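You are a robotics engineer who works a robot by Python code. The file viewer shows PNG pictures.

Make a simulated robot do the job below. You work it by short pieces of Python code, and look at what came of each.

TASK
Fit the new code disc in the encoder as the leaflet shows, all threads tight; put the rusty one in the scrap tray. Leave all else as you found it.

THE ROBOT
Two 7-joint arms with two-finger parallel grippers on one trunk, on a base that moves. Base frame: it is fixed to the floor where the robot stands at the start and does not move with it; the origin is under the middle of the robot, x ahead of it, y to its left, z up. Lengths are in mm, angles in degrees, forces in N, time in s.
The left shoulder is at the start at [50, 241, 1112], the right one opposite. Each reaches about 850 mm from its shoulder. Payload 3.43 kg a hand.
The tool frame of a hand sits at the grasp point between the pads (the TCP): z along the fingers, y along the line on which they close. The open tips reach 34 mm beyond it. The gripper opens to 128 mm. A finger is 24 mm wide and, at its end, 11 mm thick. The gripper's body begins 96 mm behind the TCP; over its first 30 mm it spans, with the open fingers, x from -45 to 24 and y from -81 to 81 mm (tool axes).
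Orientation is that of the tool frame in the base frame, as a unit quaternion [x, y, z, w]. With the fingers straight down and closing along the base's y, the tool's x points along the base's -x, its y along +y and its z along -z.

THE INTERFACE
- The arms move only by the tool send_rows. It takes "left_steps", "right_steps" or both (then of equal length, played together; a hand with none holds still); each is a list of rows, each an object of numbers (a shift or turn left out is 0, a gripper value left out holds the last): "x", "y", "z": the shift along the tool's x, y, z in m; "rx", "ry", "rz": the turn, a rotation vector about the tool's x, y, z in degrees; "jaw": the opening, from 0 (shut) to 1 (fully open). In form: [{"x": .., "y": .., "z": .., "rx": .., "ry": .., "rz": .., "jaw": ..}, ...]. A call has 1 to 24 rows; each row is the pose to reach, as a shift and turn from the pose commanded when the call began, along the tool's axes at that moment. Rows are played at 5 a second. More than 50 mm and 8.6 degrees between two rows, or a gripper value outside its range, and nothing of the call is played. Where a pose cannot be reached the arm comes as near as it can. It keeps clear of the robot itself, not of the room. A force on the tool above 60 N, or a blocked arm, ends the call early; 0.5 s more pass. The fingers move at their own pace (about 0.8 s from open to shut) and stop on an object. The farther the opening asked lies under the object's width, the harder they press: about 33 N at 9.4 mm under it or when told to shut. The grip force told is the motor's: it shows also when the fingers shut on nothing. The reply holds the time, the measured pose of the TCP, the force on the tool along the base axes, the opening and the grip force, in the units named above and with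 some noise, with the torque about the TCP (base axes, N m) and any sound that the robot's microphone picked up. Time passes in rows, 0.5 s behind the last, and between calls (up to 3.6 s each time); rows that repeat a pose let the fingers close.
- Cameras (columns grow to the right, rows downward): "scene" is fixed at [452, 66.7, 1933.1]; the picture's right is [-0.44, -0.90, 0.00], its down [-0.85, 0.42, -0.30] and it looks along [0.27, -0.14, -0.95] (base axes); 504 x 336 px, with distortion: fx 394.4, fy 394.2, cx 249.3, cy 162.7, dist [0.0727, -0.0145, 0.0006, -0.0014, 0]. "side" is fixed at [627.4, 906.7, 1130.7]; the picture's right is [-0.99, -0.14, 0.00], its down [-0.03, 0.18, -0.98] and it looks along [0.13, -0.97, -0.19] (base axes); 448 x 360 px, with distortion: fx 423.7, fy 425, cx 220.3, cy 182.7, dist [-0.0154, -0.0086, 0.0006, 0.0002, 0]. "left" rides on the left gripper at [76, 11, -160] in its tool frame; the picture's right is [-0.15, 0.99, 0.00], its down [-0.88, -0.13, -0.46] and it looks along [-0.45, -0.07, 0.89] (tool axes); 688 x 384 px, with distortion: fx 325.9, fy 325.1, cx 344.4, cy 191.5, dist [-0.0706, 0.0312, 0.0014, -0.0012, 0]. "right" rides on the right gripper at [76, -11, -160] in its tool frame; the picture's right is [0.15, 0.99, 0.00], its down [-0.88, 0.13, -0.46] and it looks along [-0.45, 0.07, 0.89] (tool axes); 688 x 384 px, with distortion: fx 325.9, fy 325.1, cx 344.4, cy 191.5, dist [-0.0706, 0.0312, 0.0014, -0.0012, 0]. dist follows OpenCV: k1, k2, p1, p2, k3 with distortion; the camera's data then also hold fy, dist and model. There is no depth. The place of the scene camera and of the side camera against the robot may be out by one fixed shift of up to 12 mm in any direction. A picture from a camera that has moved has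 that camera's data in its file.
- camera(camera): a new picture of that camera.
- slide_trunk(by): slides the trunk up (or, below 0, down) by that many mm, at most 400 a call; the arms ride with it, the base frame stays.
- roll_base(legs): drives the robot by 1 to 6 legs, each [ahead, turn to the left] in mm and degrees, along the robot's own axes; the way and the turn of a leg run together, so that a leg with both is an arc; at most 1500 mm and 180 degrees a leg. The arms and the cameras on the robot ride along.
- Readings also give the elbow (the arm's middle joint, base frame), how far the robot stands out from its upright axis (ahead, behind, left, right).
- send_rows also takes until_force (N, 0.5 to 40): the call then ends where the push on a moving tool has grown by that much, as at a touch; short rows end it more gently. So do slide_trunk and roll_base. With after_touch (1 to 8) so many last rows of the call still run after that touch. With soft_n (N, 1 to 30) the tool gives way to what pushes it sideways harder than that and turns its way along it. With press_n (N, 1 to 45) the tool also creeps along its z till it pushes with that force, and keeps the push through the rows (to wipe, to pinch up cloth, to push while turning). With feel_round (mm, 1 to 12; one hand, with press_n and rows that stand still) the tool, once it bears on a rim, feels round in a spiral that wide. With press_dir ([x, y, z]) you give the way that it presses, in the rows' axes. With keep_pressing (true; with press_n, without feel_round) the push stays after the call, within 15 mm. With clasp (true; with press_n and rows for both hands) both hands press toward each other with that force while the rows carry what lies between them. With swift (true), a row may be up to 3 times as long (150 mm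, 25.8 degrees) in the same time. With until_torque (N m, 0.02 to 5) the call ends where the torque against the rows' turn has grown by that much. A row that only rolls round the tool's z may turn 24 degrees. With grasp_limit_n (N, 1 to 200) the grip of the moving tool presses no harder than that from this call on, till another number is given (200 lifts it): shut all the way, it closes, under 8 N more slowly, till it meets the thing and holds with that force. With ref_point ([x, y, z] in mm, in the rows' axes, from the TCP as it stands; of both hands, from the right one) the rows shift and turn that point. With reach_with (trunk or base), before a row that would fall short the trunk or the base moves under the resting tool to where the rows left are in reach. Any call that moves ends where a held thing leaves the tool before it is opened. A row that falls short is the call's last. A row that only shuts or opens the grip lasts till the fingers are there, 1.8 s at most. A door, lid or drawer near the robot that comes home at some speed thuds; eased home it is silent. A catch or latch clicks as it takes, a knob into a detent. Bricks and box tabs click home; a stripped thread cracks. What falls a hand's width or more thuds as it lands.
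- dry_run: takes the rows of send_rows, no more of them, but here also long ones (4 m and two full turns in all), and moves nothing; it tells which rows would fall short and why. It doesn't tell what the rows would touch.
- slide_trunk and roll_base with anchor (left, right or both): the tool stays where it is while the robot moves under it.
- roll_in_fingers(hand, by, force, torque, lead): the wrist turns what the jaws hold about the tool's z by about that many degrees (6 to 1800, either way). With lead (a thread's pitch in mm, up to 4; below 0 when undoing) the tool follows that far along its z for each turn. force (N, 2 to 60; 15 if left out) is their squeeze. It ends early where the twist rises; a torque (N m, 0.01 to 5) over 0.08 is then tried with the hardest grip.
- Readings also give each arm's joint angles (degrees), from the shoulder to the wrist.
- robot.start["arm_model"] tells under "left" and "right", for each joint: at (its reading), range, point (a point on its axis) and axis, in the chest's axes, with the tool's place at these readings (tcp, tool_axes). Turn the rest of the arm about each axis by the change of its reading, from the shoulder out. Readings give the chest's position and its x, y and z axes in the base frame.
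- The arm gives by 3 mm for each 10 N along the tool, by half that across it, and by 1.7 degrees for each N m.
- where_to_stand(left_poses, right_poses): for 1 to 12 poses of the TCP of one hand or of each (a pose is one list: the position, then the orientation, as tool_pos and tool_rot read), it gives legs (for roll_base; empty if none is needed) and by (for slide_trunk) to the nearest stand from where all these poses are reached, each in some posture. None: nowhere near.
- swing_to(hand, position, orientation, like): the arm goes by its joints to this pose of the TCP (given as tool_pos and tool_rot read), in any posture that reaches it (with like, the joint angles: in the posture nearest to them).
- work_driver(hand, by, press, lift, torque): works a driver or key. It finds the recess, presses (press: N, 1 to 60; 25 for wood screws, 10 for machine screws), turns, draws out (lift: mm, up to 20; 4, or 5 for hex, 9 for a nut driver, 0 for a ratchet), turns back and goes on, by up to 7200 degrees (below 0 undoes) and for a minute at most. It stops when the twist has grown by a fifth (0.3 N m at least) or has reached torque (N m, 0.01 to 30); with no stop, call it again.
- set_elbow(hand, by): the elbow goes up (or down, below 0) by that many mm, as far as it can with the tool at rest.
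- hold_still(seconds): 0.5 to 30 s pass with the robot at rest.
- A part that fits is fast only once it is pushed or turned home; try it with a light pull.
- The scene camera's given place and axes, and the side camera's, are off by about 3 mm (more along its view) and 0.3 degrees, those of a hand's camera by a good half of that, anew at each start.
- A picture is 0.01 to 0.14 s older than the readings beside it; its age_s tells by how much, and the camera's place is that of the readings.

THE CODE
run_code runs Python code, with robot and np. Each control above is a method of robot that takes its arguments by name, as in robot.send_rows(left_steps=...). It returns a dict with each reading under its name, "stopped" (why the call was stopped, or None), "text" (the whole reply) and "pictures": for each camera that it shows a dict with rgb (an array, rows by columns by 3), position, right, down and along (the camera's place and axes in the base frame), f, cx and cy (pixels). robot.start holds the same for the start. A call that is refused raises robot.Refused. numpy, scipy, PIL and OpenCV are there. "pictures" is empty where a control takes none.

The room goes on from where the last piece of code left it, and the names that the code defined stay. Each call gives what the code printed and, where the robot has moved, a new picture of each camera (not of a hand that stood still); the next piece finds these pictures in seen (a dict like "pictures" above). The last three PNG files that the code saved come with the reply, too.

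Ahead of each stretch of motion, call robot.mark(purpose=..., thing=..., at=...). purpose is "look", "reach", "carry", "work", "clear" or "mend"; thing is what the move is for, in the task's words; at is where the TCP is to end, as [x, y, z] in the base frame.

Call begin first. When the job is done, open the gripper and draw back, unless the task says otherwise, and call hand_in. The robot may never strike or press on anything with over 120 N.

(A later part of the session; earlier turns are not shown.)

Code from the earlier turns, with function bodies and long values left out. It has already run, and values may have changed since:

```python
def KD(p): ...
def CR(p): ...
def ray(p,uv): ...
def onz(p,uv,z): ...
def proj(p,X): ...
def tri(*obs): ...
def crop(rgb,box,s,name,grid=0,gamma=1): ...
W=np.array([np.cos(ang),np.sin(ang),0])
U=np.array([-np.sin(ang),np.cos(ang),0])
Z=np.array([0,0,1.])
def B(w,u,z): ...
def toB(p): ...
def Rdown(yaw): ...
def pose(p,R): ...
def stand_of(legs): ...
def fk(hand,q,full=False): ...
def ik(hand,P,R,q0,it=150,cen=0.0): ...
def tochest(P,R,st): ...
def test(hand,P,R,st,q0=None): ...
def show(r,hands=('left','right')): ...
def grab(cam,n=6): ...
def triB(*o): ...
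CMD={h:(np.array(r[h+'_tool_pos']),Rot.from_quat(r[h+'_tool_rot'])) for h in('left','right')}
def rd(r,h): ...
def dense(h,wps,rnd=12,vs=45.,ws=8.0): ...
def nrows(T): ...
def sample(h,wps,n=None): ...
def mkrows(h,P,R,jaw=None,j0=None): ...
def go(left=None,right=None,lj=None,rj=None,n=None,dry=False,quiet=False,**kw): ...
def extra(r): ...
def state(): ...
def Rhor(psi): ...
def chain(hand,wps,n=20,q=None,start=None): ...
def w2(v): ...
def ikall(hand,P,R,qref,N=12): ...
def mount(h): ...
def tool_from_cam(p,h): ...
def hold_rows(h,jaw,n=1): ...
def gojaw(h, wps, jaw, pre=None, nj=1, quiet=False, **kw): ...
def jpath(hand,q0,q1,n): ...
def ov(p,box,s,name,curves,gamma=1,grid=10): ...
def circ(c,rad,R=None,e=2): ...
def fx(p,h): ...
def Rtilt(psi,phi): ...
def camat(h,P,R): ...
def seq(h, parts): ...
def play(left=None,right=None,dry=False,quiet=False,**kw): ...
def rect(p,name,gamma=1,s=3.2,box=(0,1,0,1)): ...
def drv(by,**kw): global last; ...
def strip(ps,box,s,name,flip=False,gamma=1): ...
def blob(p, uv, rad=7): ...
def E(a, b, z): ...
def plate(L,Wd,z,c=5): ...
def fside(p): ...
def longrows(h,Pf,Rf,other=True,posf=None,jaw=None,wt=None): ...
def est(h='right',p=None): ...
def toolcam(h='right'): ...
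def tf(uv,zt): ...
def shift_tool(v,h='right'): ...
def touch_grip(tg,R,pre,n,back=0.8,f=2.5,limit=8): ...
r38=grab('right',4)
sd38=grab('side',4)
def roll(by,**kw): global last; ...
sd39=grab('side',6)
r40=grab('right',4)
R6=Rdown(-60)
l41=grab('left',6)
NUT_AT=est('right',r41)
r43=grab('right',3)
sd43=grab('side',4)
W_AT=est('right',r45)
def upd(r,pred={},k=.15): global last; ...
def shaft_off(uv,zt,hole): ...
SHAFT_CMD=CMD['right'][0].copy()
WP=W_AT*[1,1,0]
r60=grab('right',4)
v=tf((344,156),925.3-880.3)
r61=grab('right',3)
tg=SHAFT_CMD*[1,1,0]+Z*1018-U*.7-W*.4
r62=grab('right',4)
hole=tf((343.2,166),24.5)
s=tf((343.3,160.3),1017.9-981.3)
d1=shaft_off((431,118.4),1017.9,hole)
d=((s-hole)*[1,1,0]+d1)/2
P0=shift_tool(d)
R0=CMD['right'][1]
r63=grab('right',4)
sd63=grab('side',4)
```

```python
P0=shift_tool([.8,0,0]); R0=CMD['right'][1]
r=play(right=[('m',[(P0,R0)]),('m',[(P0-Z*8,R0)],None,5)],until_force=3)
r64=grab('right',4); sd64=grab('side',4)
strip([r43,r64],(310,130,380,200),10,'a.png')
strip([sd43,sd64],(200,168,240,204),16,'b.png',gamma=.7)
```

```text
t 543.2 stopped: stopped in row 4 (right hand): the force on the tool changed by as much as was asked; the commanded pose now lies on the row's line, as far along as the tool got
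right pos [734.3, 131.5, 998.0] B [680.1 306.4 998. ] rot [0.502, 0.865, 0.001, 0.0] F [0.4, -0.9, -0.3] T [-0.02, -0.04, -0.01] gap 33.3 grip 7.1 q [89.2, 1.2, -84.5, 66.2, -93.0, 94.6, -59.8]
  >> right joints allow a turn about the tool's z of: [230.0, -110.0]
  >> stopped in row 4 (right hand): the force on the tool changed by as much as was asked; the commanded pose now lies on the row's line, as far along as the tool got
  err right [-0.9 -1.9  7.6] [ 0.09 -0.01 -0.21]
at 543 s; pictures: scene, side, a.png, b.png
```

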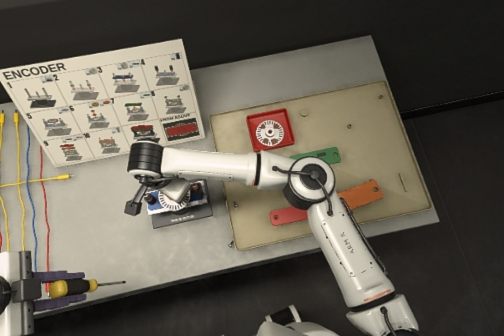

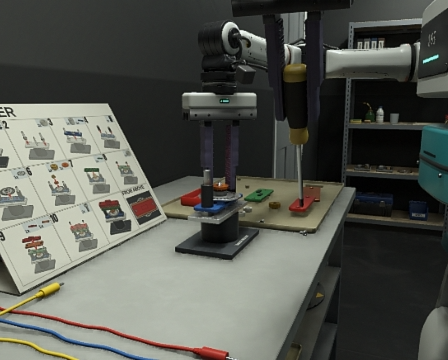

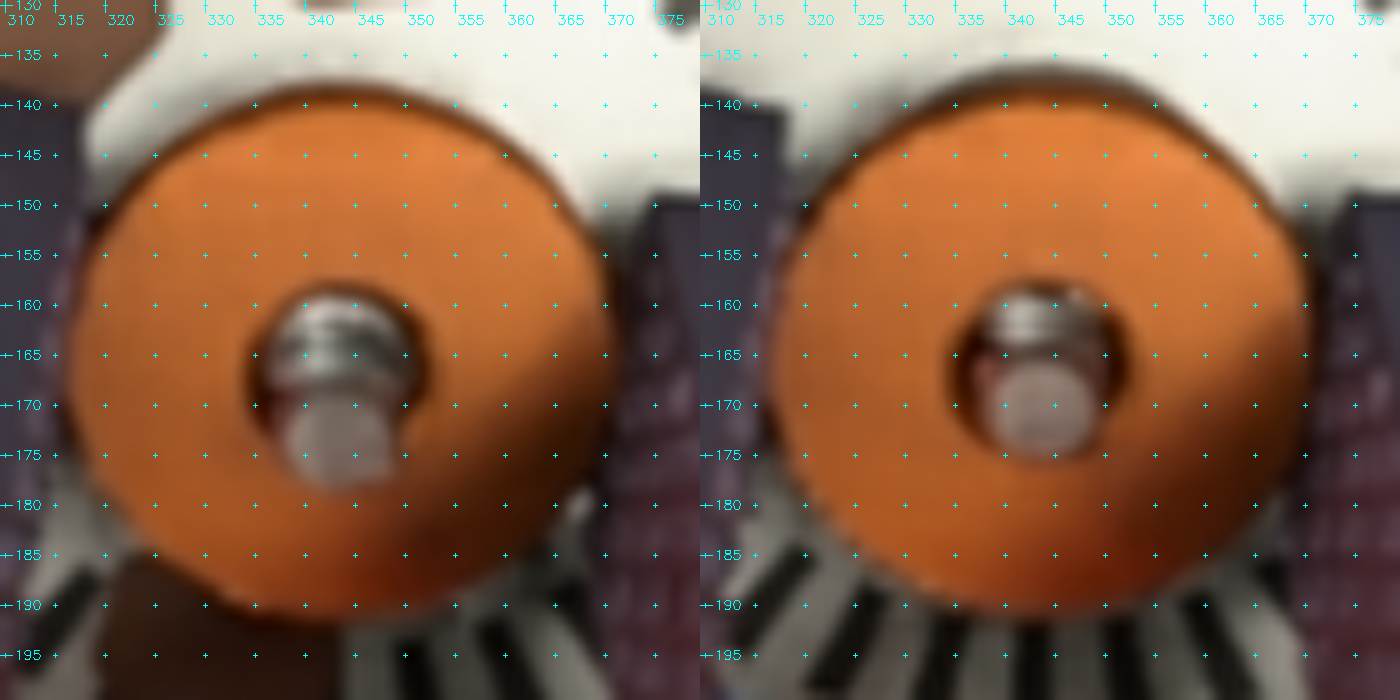

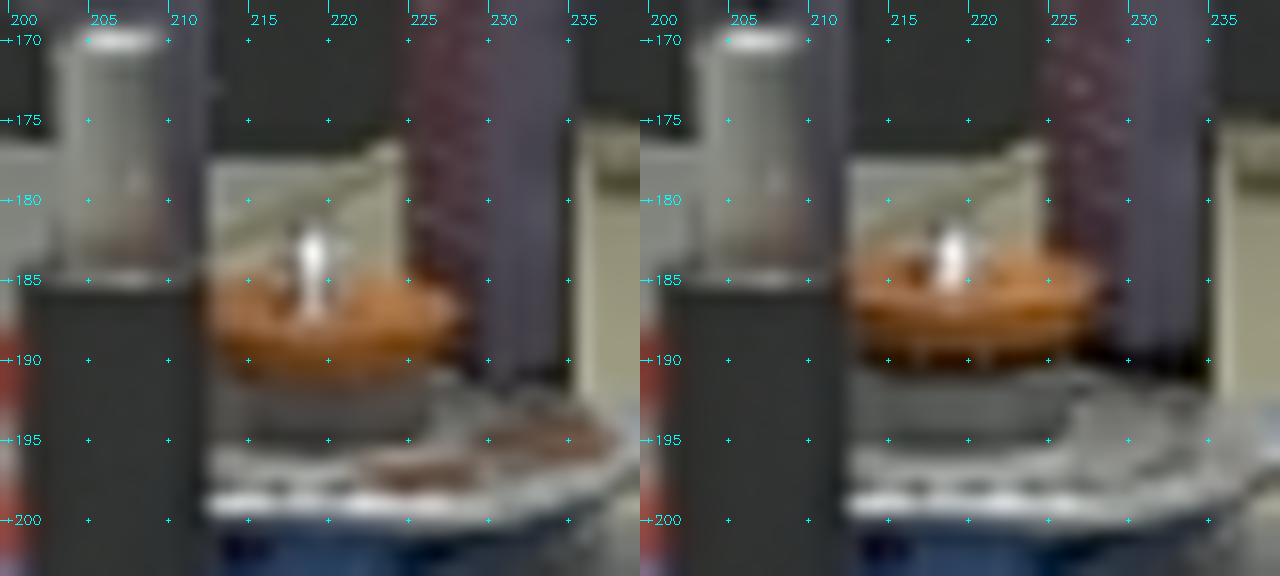

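```python
print('hub base edge',tf((343.5,135.8),43.9),'ref r48',tf((343.7,140.5),35))
print('washer',tf((343.3,139.6),24.5),tf((343.3,191.2),24.5))
print('shaft now',tf((343.3,170.3),998.1-981.3),'seated',tf((343.3,173.7),995-981.3), 'washer seated',tf((343.3,140),24),tf((343.3,191.7),24))
P0=shift_tool([.9,0,0])+Z*1.0; R0=CMD['right'][1]
r=play(right=[('m',[(P0,R0)]),('m',[(P0-Z*9,R0)],None,5)],until_force=3)
r65=grab('right',4); sd65=grab('side',4)
strip([r43,r65],(310,130,380,200),10,'a.png')
strip([sd43,sd65],(200,168,240,204),16,'b.png',gamma=.7)
```

```text
hub base edge [12.82899205 -2.12970217 43.9       ] ref r48 [12.60186552 -1.94947543 35.        ]
washer [16.5477941  -2.74757595 24.5       ] [-17.33952403   2.2106401   24.5       ]
shaft now [ 0.31658509 -0.35101496 16.8       ] seated [-0.48977666 -0.22374141 13.7       ] washer seated [16.46644195 -2.73422649 24.        ] [-17.43926473   2.22676683  24.        ]
t 544.5 stopped: stopped in row 4 (right hand): the force on the tool changed by as much as was asked; the commanded pose now lies on the row's line, as far along as the tool got
right pos [735.6, 132.0, 1000.2] B [ 681.3  307.2 1000.2] rot [0.501, 0.865, 0.001, 0.0] F [-0.9, 0.7, -0.7] T [-0.01, 0.03, 0.0] gap 33.3 grip 6.4 q [89.2, 1.2, -84.6, 66.1, -93.0, 94.6, -59.9]
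  >> right joints allow a turn about the tool's z of: [230.0, -110.0]
  >> stopped in row 4 (right hand): the force on the tool changed by as much as was asked; the commanded pose now lies on the row's line, as far along as the tool got
  err right [ 0.9 -1.7 10.2] [ 0.09 -0.01 -0.11]
at 545 s; pictures: scene, side, a.png, b.png
```

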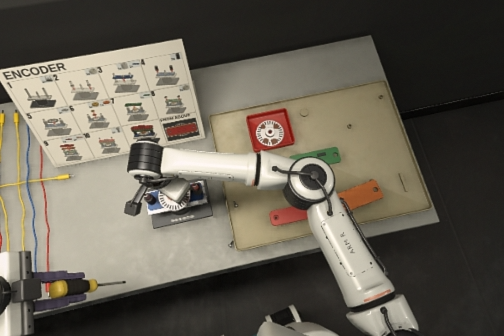

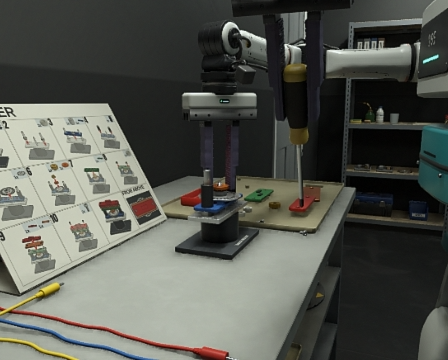

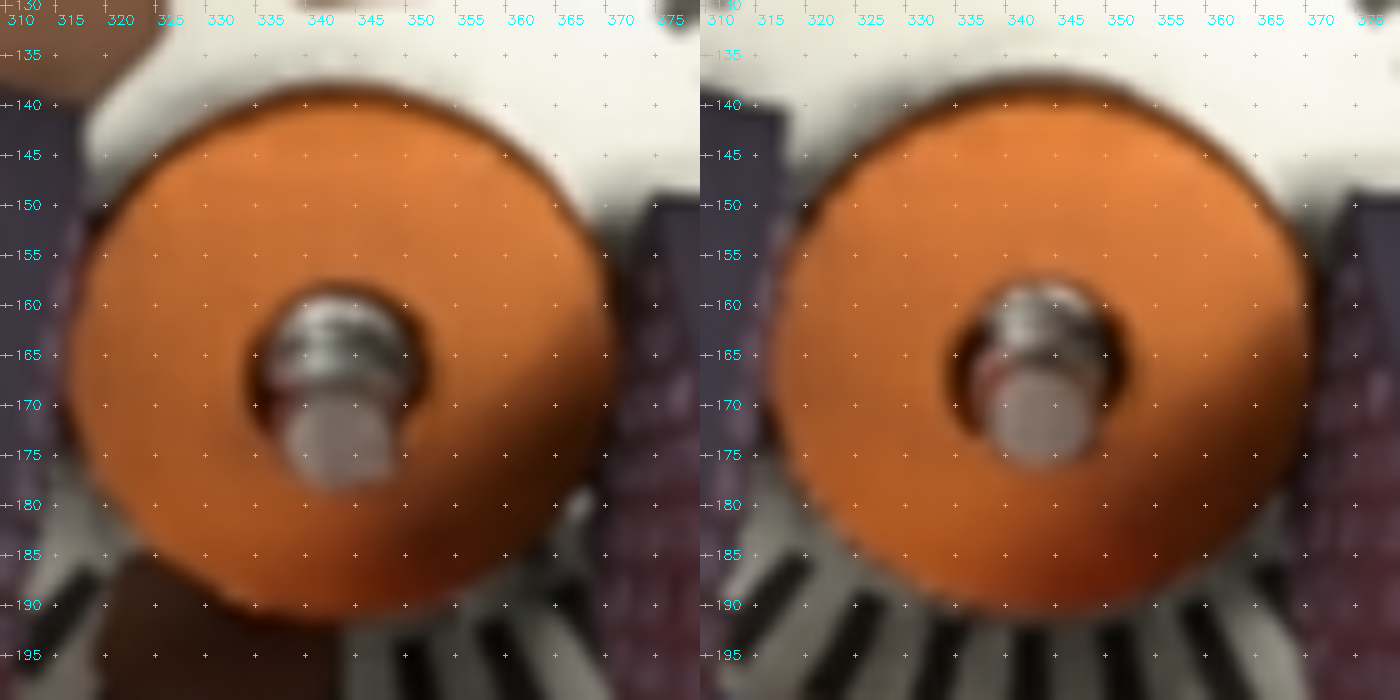

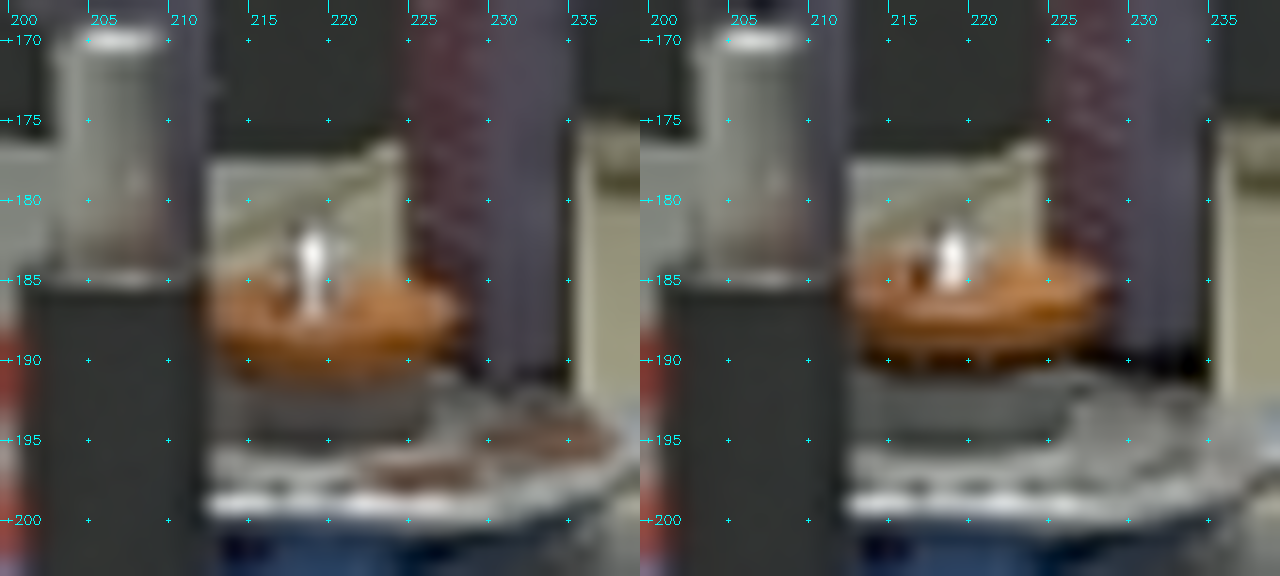

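```python
r=robot.send_rows(right_steps=[{},{}],press_n=6,feel_round=2,grasp_limit_n=14)
last=r; CMD['right']=(rd(r,'right')[0],CMD['right'][1]); show(r,('right',)); extra(r)
r66=grab('right',4); sd66=grab('side',4)
strip([r43,r66],(310,130,380,200),10,'a.png')
strip([sd43,sd66],(200,168,240,204),16,'b.png',gamma=.7)
```

```text
t 552.5 stopped: stopped in row 2 (right hand): it sank and bears again, or is held from two sides; the commanded pose is now the measured one
right pos [736.1, 133.1, 996.3] B [681.5 308.4 996.3] rot [0.504, 0.864, -0.006, -0.003] F [-2.9, -1.6, 1.5] T [-0.04, 0.09, -0.02] gap 32.9 grip 12.0 q [89.0, 0.4, -85.0, 64.6, -92.8, 94.8, -60.3]
  >> right joints allow a turn about the tool's z of: [230.0, -110.0]
  >> the right tool went since the first touch: [0.4, 0.4, -0.5]
  >> stopped in row 2 (right hand): it sank and bears again, or is held from two sides; the commanded pose is now the measured one
at 553 s; pictures: scene, right, side, a.png, b.png
```

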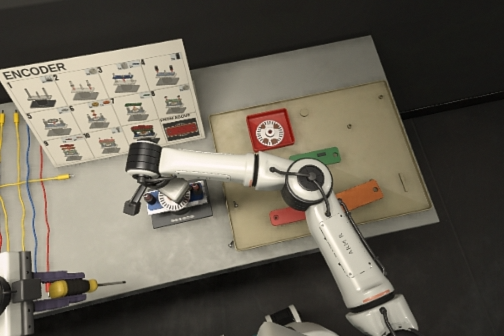

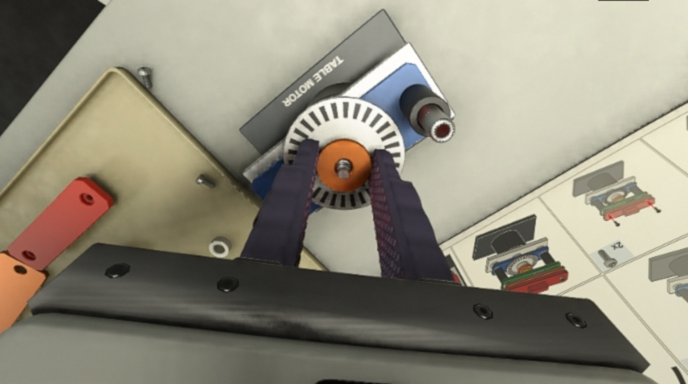

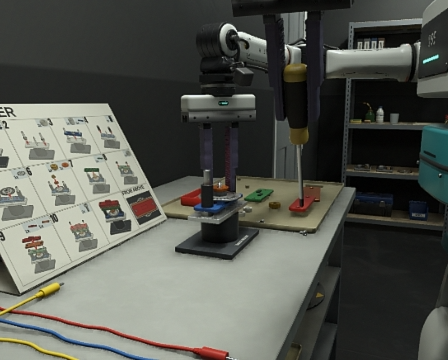

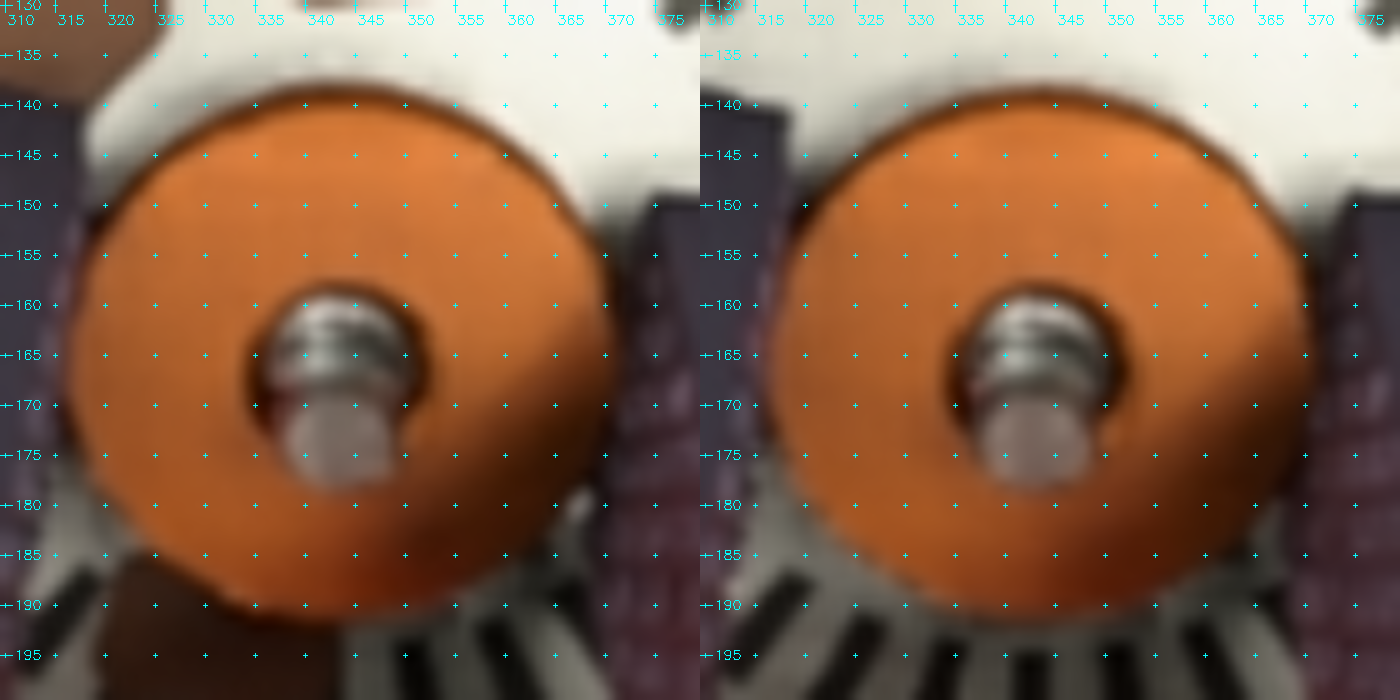

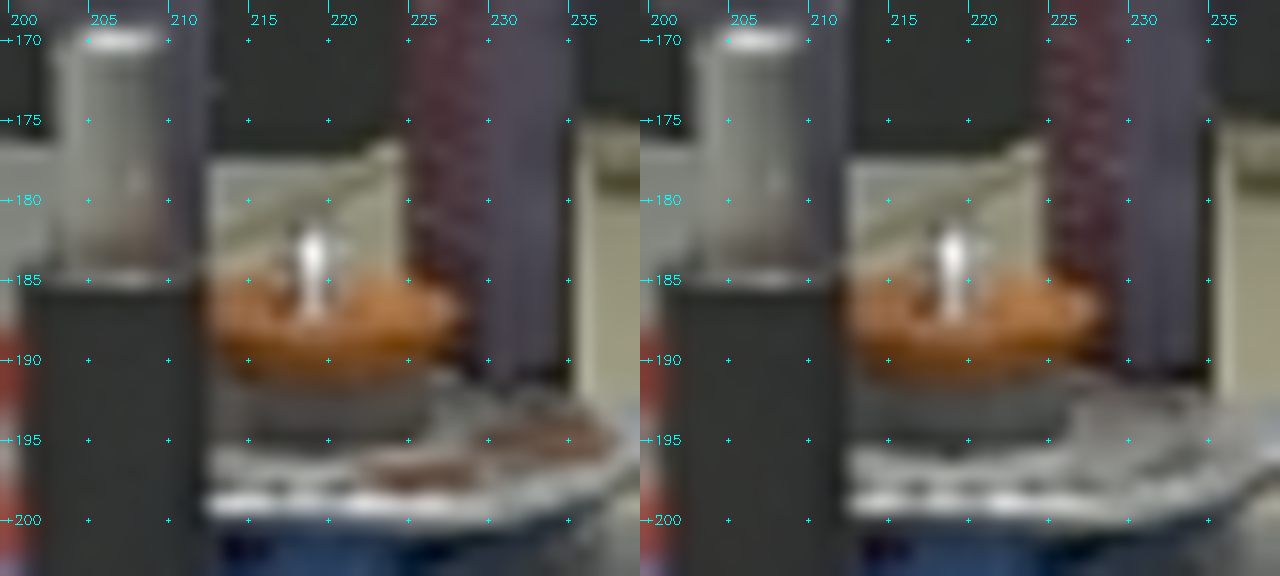

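```python
CMD['right']=(CMD['right'][0]+B(-.6,-.8,0),rd(last,'right')[1])
P0=CMD['right'][0]; NP=NUT_AT*[1,1,0]
robot.mark(purpose='reach',thing='brass nut',at=NUT_AT.tolist())
r=play(right=[('j',43),('m',[(P0+Z*35,R6,.6),(P0+Z*66-U*10,R6,.9),(B(670,190,1060),R6),(NP+Z*985+U*25,R6),(NP+Z*945,R6,.8),(NP+Z*926,R6,.4)],42)],grasp_limit_n=12)
r67=grab('right',4); sd67=grab('side',6); l67=grab('left',6)
crop(r67['rgb'],(305,120,385,195),11,'a.png',5)
strip([l41,l67],(455,135,525,200),10,'b.png')
print(toB(tool_from_cam(r67,'right')[0]))
```

```text
t 556.6 stopped: None
right pos [636.3, -143.0, 926.7] B [652.   16.3 926.7] rot [0.501, 0.865, 0.0, 0.002] F [-0.1, 0.4, 0.1] T [-0.01, -0.01, -0.02] gap 42.0 grip 0.0 q [77.4, 54.6, -84.3, 110.0, -98.6, 88.1, -69.5]
  >> right joints allow a turn about the tool's z of: [240.0, -100.0]
  err right [2.1 1.5 0.7] [-0.11 -0.2  -0.16]
[649.72500567  18.12782723 924.34872435]
at 557 s; pictures: scene, right, side, a.png, b.png
```

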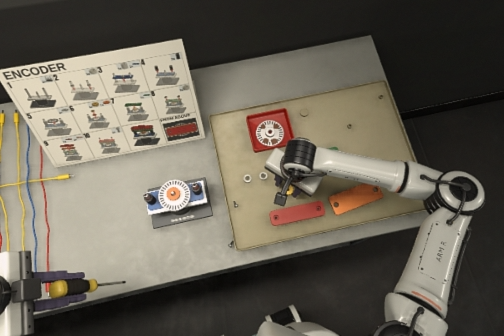

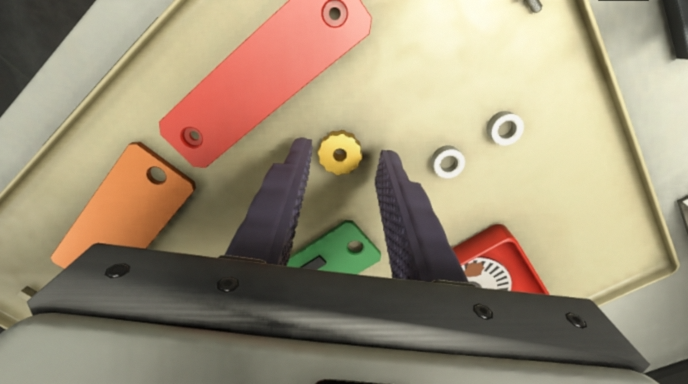

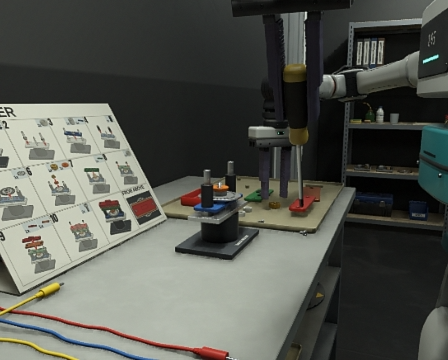

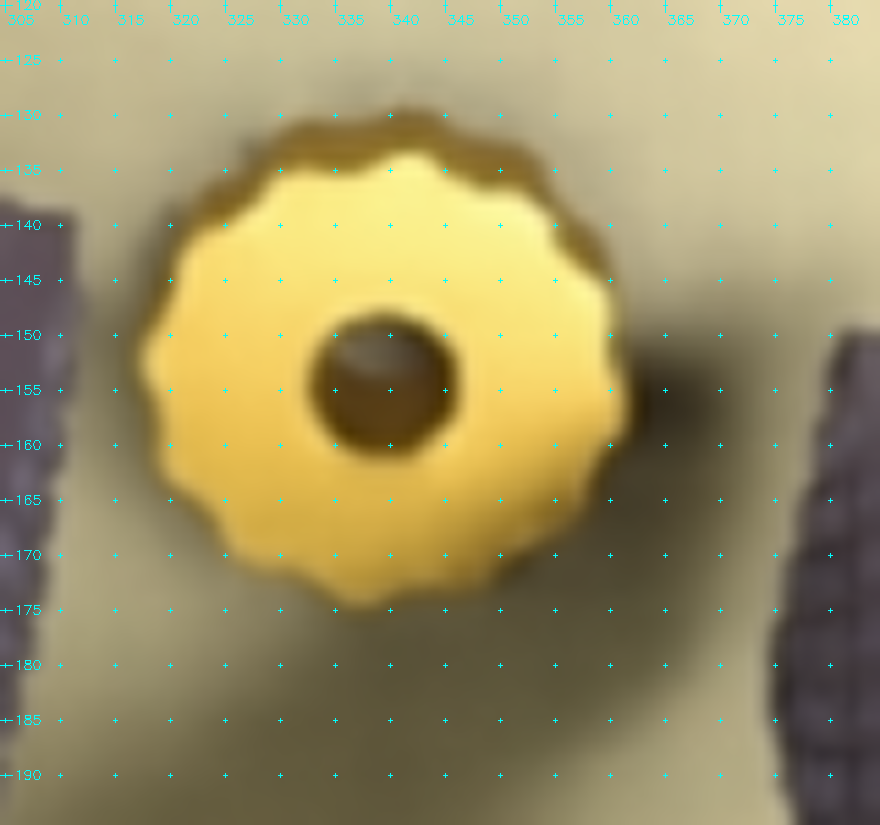

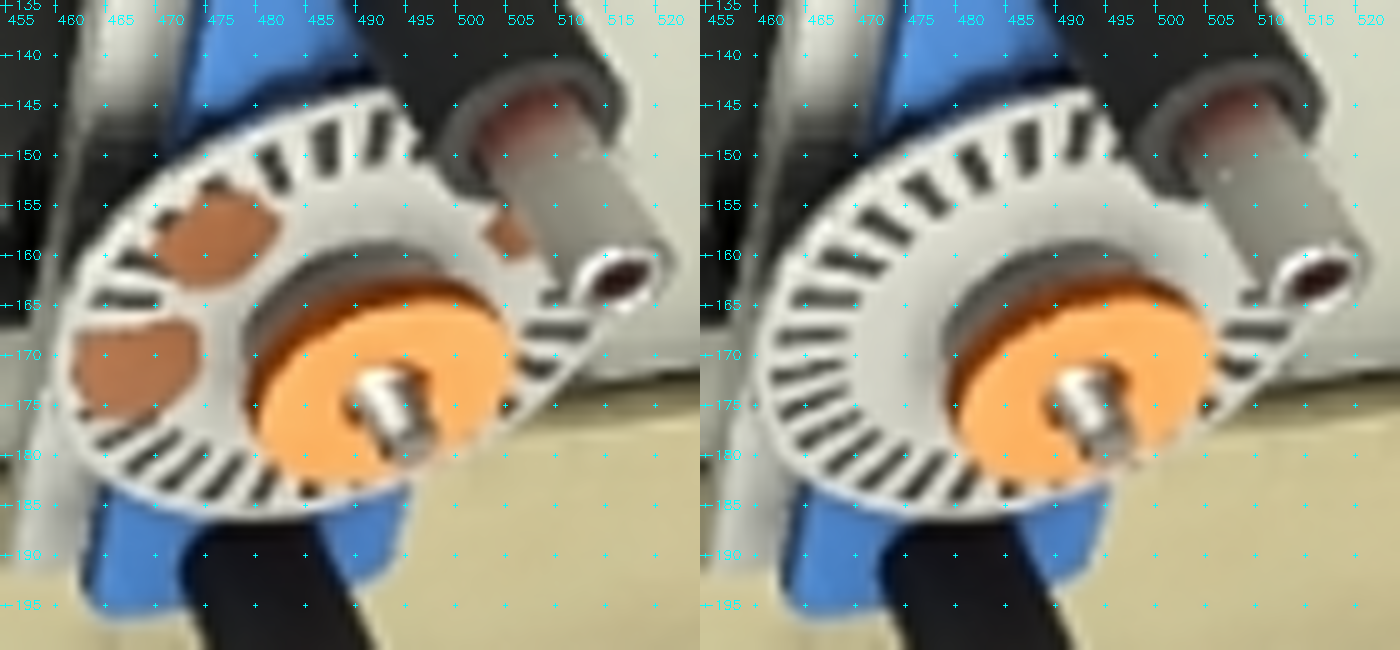

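```python
v=tf((339.3,154.5),46.3); print(v)
tg=shift_tool([v[0]*.8,v[1]*.8,0])+Z*(902.3-925.8)
r=play(right=[('m',[(tg+Z*10,R6,.3),(tg,R6,.15)],39),('j',0)],grasp_limit_n=12)
r68=grab('right',3)
robot.mark(purpose='carry',thing='brass nut',at=E(0,0,1015).tolist())
P0=CMD['right'][0]; tg=B(680.8,307.6,1024)
r=play(right=[('m',[(P0+Z*25,R6,.4),(B(660,100,1020),R6,.8),(B(672,205,1066),R6,.8),(E(-10,0,1063),R6,.7),(tg+Z*20,R6,.35),(tg,R6,.25)])])
r69=grab('right',4)
strip([r68,r69],(310,125,380,200),10,'a.png')
crop(r69['rgb'],(405,90,460,140),12,'b.png',5)
```

```text
[-1.27867344 -2.92449938 46.3       ]
t 559.1 stopped: None
right pos [633.8, -144.4, 901.4] B [649.9  14.4 901.4] rot [0.5, 0.866, 0.0, 0.001] F [-0.1, 0.2, 0.4] T [-0.01, -0.01, 0.0] gap 29.1 grip 8.8 q [74.8, 54.7, -85.6, 109.3, -101.1, 85.4, -70.0]
  >> right joints allow a turn about the tool's z of: [240.0, -100.0]
  err right [ 0.3  1.5 -1.3] [-0.06 -0.1  -0.  ]
t 562.8 stopped: None
right pos [734.5, 133.9, 1022.6] B [ 679.8  308.8 1022.6] rot [0.5, 0.866, 0.002, 0.001] F [0.2, 0.4, -0.3] T [0.0, -0.01, 0.0] gap 28.9 grip 9.5 q [91.0, 1.1, -82.8, 66.0, -92.1, 96.7, -59.9]
  >> right joints allow a turn about the tool's z of: [230.0, -110.0]
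  err right [-1.   1.2 -1.4] [ 0.14 -0.21 -0.  ]
at 563 s; pictures: scene, right, side, a.png, b.png
```

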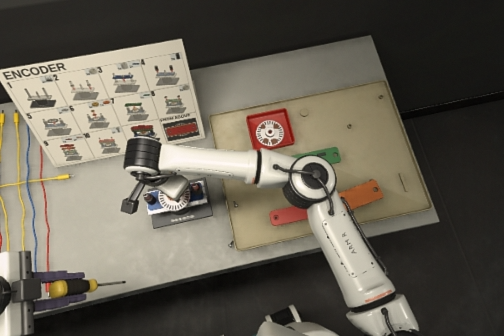

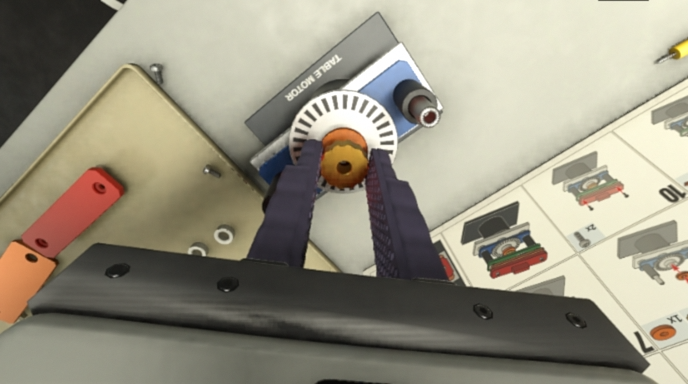

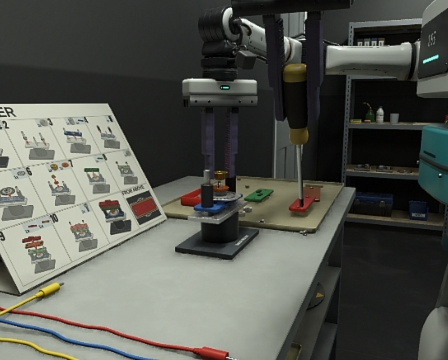

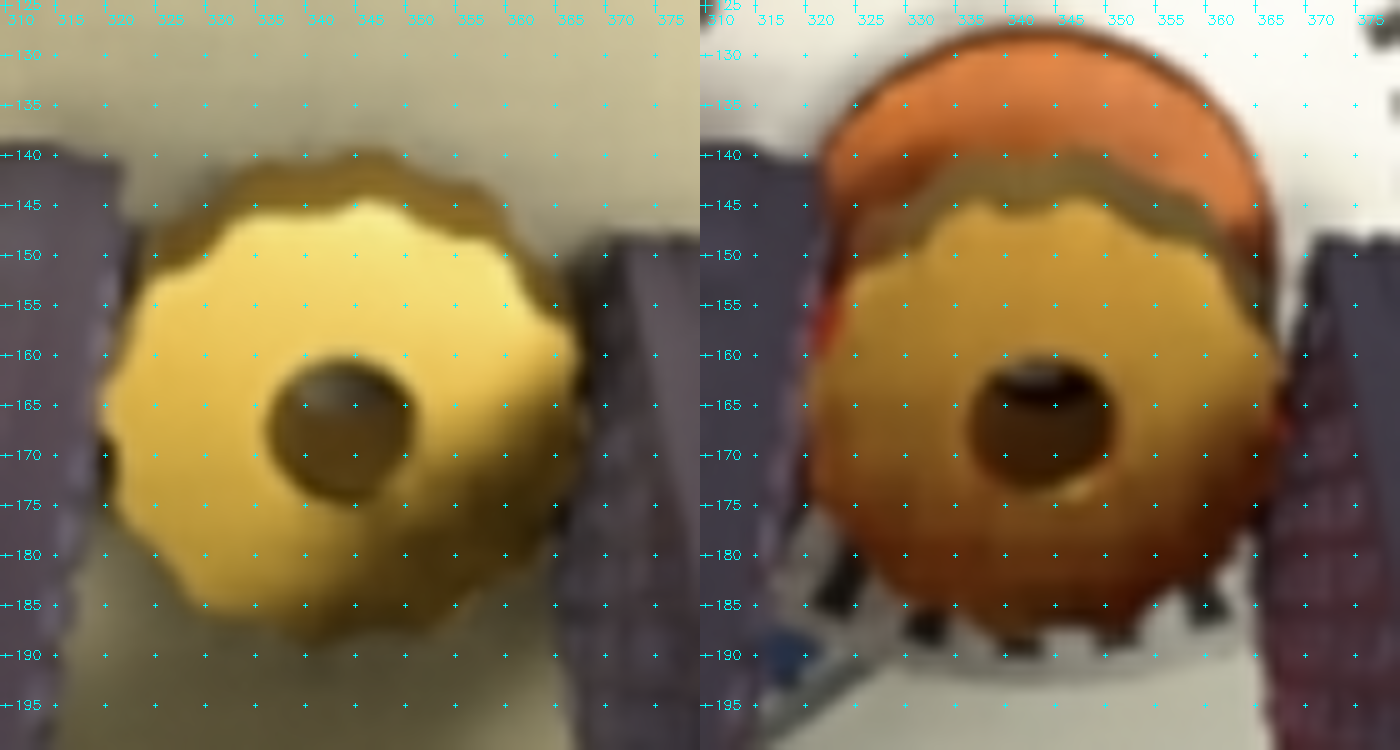

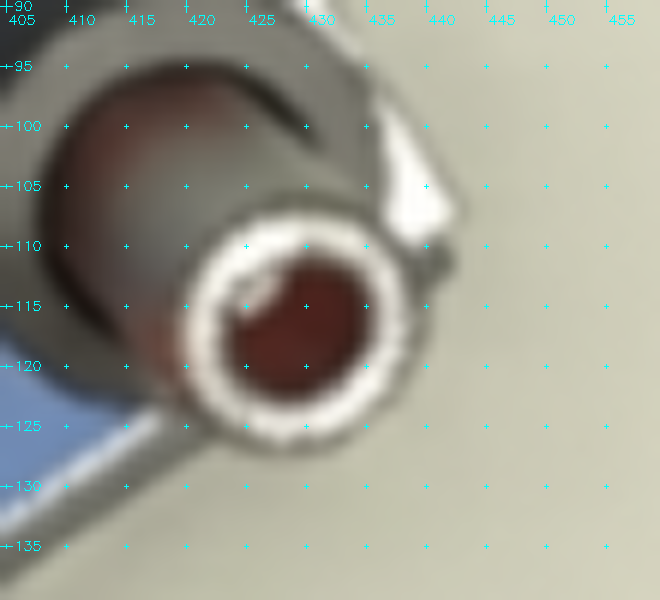

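```python
hole=tf((343.6,166.8),22.5)
d=shaft_off((429,116.7),1023.1,hole)
P0=shift_tool(d); R0=CMD['right'][1]
r=play(right=[('m',[(P0-Z*3,R0,.1),(P0-Z*14,R0,.1)],None,6)],until_force=4)
r70=grab('right',4); sd70=grab('side',4)
strip([r40,r70],(310,125,380,200),10,'a.png')
crop(r70['rgb'],(405,90,460,140),12,'c.png',5)
strip([sd39,sd70],(204,164,236,200),18,'b.png',gamma=.7)
```

```text
shaft [-1.  -0.1 -2.2] hole [ 0.2 -0.2 22.5] bench [ 0.9 -0.8  0. ]
t 564.6 stopped: stopped in row 6 (right hand): the force on the tool changed by as much as was asked; the commanded pose now lies on the row's line, as far along as the tool got
right pos [735.7, 132.3, 1012.9] B [ 681.3  307.5 1012.9] rot [0.5, 0.866, 0.001, 0.001] F [0.2, 0.5, 0.3] T [-0.02, -0.01, 0.0] gap 28.9 grip 9.6 q [90.2, 1.3, -83.3, 66.3, -92.5, 95.9, -60.0]
  >> right joints allow a turn about the tool's z of: [230.0, -110.0]
  >> stopped in row 6 (right hand): the force on the tool changed by as much as was asked; the commanded pose now lies on the row's line, as far along as the tool got
  err right [-0.1  0.4  3.3] [-0.   -0.09 -0.  ]
at 565 s; pictures: scene, right, side, a.png, c.png, b.png
```

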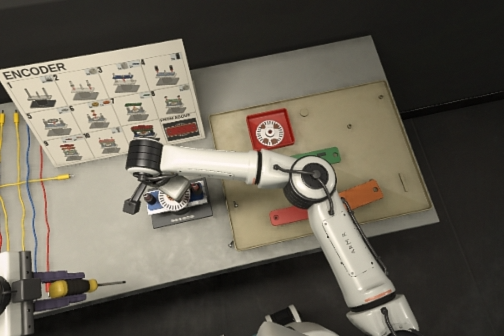

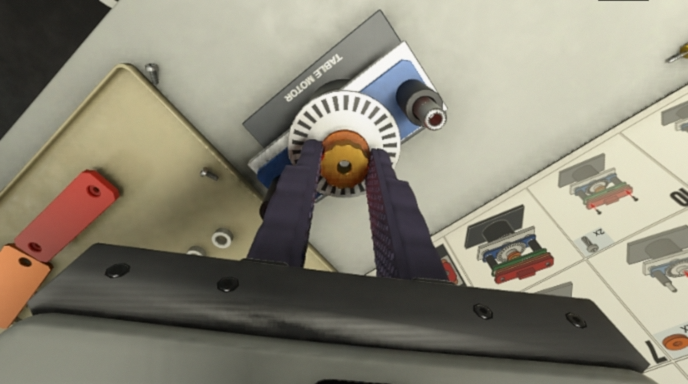

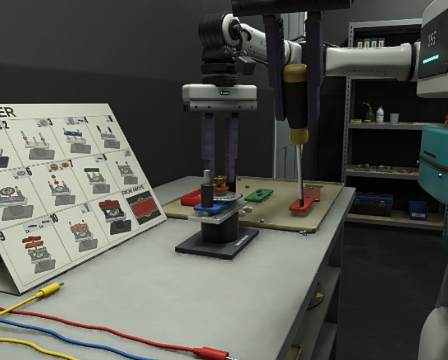

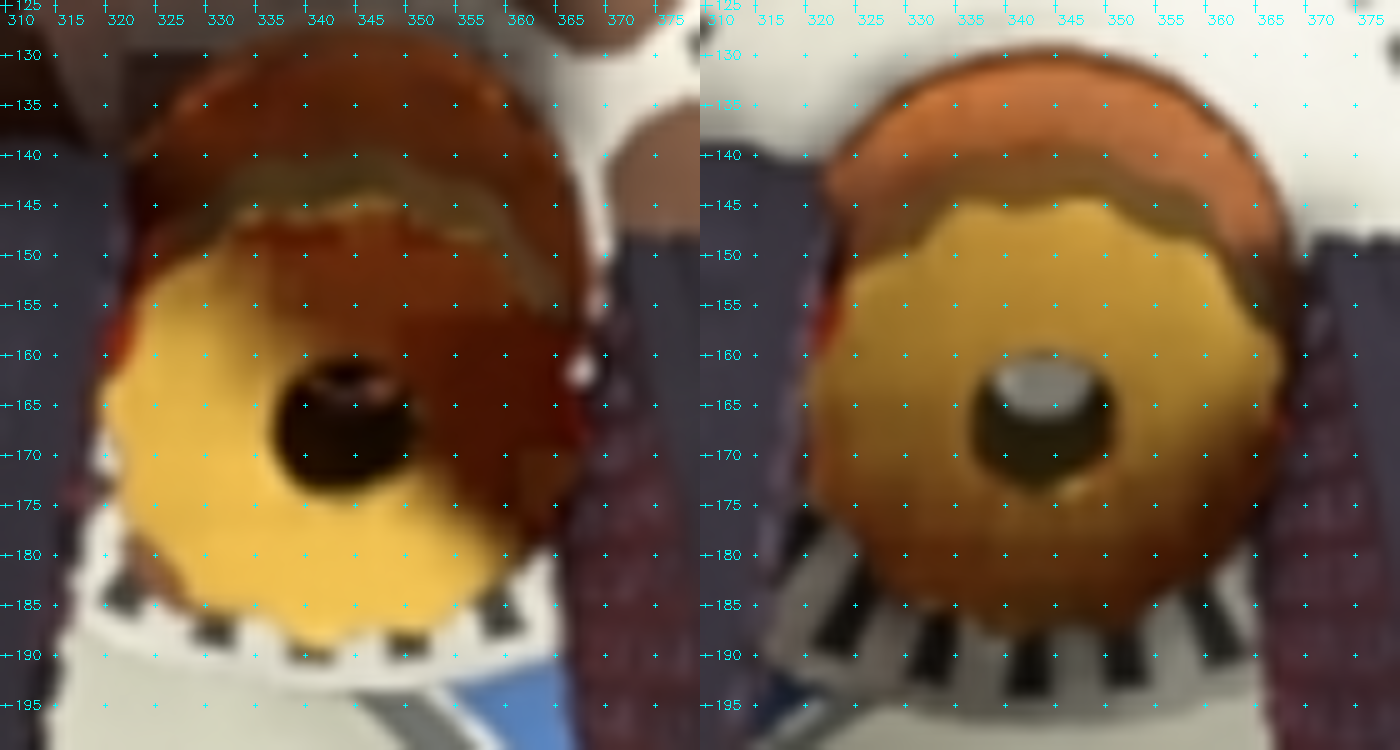

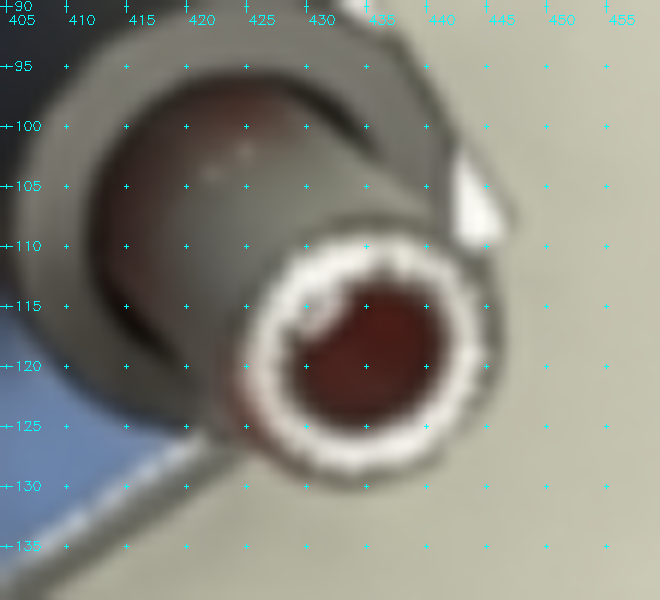

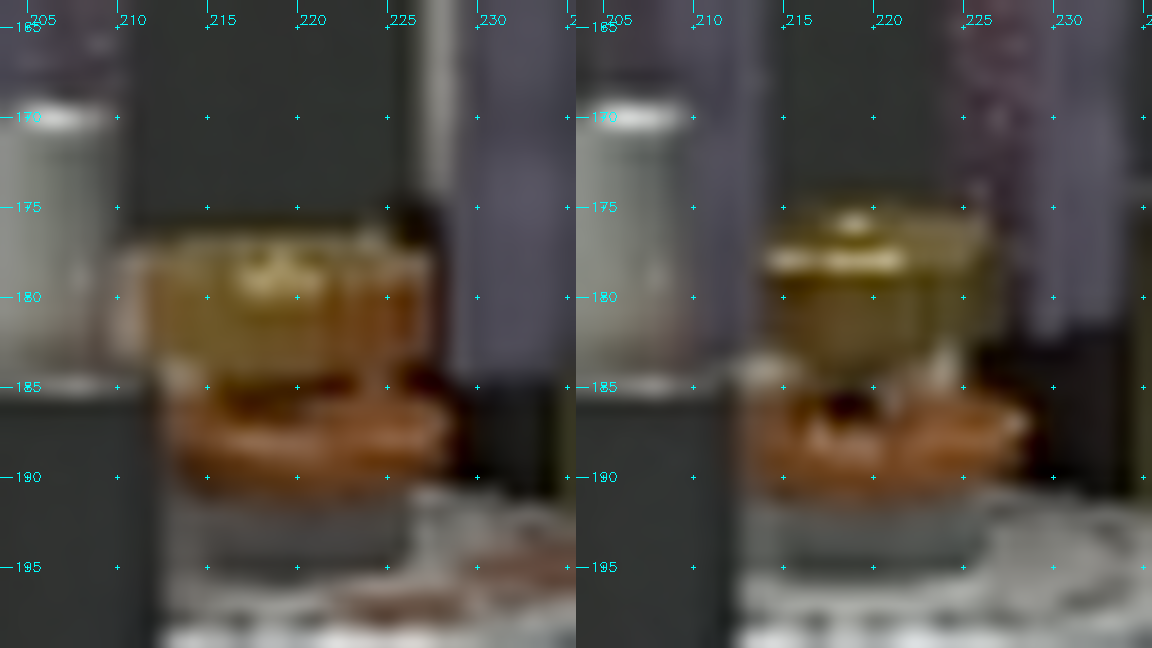

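```python
import inspect
print(last.get('text'))
print({h:(toB(CMD[h][0]).round(1)) for h in CMD})
```

```text
time_s: 564.6
left_tool_pos: [606.4, 365.1, 1138.4]
left_tool_rot: [0.776, 0.606, -0.137, 0.109]
left_contact_force: [0.0, -0.2, -1.0]
left_torque: [0.04, -0.03, -0.03]
left_finger_gap: 29.0
left_grasp_force: 33.2
left_joint angles: [132.6, 69.8, -111.2, 114.4, -52.9, 89.6, 126.4]
left_elbow: [416.7, 652.2, 1295.0]
right_tool_pos: [735.7, 132.3, 1012.9]
right_tool_rot: [0.5, 0.866, 0.001, 0.001]
right_contact_force: [0.2, 0.5, 0.3]
right_torque: [-0.02, -0.01, 0.0]
right_finger_gap: 28.9
right_grasp_force: 9.6
right_joint angles: [90.2, 1.3, -83.3, 66.3, -92.5, 95.9, -60.0]
right_elbow: [567.6, -118.4, 1217.5]
right joints allow a turn about the tool's z of: [230.0, -110.0]
trunk travel left (down, up): [-386.0, 15.0]
robot x, y, heading: [230.2, 138.7, -5.0]
stands out: [573.0, 280.0, 593.0, 295.0]
chest position: [228.8, 141.0, 1214.3]
chest axes: [[0.9964, -0.085, 0.0], [0.085, 0.9964, -0.0001], [0.0, 0.0001, 1.0]]
stopped in row 6 (right hand): the force on the tool changed by as much as was asked; the commanded pose now lies on the row's line, as far along as the tool got
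{'left': array([ 499.2,  501.8, 1138.4]), 'right': array([ 681.4,  307.1, 1012.9])}
at 565 s; pictures: none, as the robot has not moved
```

```python
robot.mark(purpose='work',thing='brass nut',at=list(map(float,B(681.3,307.3,1008))))
r=roll(1800,force=15,lead=1.1)
print(r['text'][-700:])
r80=grab('right',4); sd80=grab('side',6)
strip([r38,r80],(290,100,400,230),5,'a.png')
strip([sd38,sd80],(150,150,230,215),7,'b.png')
```

```text
t 626.5 stopped: None
right pos [736.2, 132.9, 1008.4] B [ 681.6  308.2 1008.4] rot [-0.706, 0.708, -0.004, -0.005] F [-0.1, -0.2, -0.2] T [-0.04, -0.01, -0.01] gap 44.9 grip 0.0 q [92.8, 0.7, -88.4, 65.3, -88.5, 93.4, 149.9]
  >> fingers rolled: 1110.0
  >> strokes: 7
 -111.2, 114.4, -52.9, 89.6, 126.4]
left_elbow: [416.7, 652.2, 1295.0]
right_tool_pos: [736.2, 132.9, 1008.4]
right_tool_rot: [-0.706, 0.708, -0.004, -0.005]
right_contact_force: [-0.1, -0.2, -0.2]
right_mean force: [-0.02, -0.05, -0.13]
right_torque: [-0.04, -0.01, -0.01]
right_finger_gap: 44.9
right_grasp_force: 0.0
right_joint angles: [92.8, 0.7, -88.4, 65.3, -88.5, 93.4, 149.9]
right_elbow: [567.9, -111.7, 1233.5]
trunk travel left (down, up): [-386.0, 15.0]
robot x, y, heading: [230.2, 138.7, -5.0]
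stands out: [573.0, 280.0, 593.0, 293.0]
chest position: [228.9, 140.9, 1214.3]
chest axes: [[0.9964, -0.085, 0.0], [0.085, 0.9964, 0.0], [0.0001, 0.0, 1.0]]
fingers rolled: 1110.0
strokes: 7
at 627 s; pictures: scene, right, side, a.png, b.png
```

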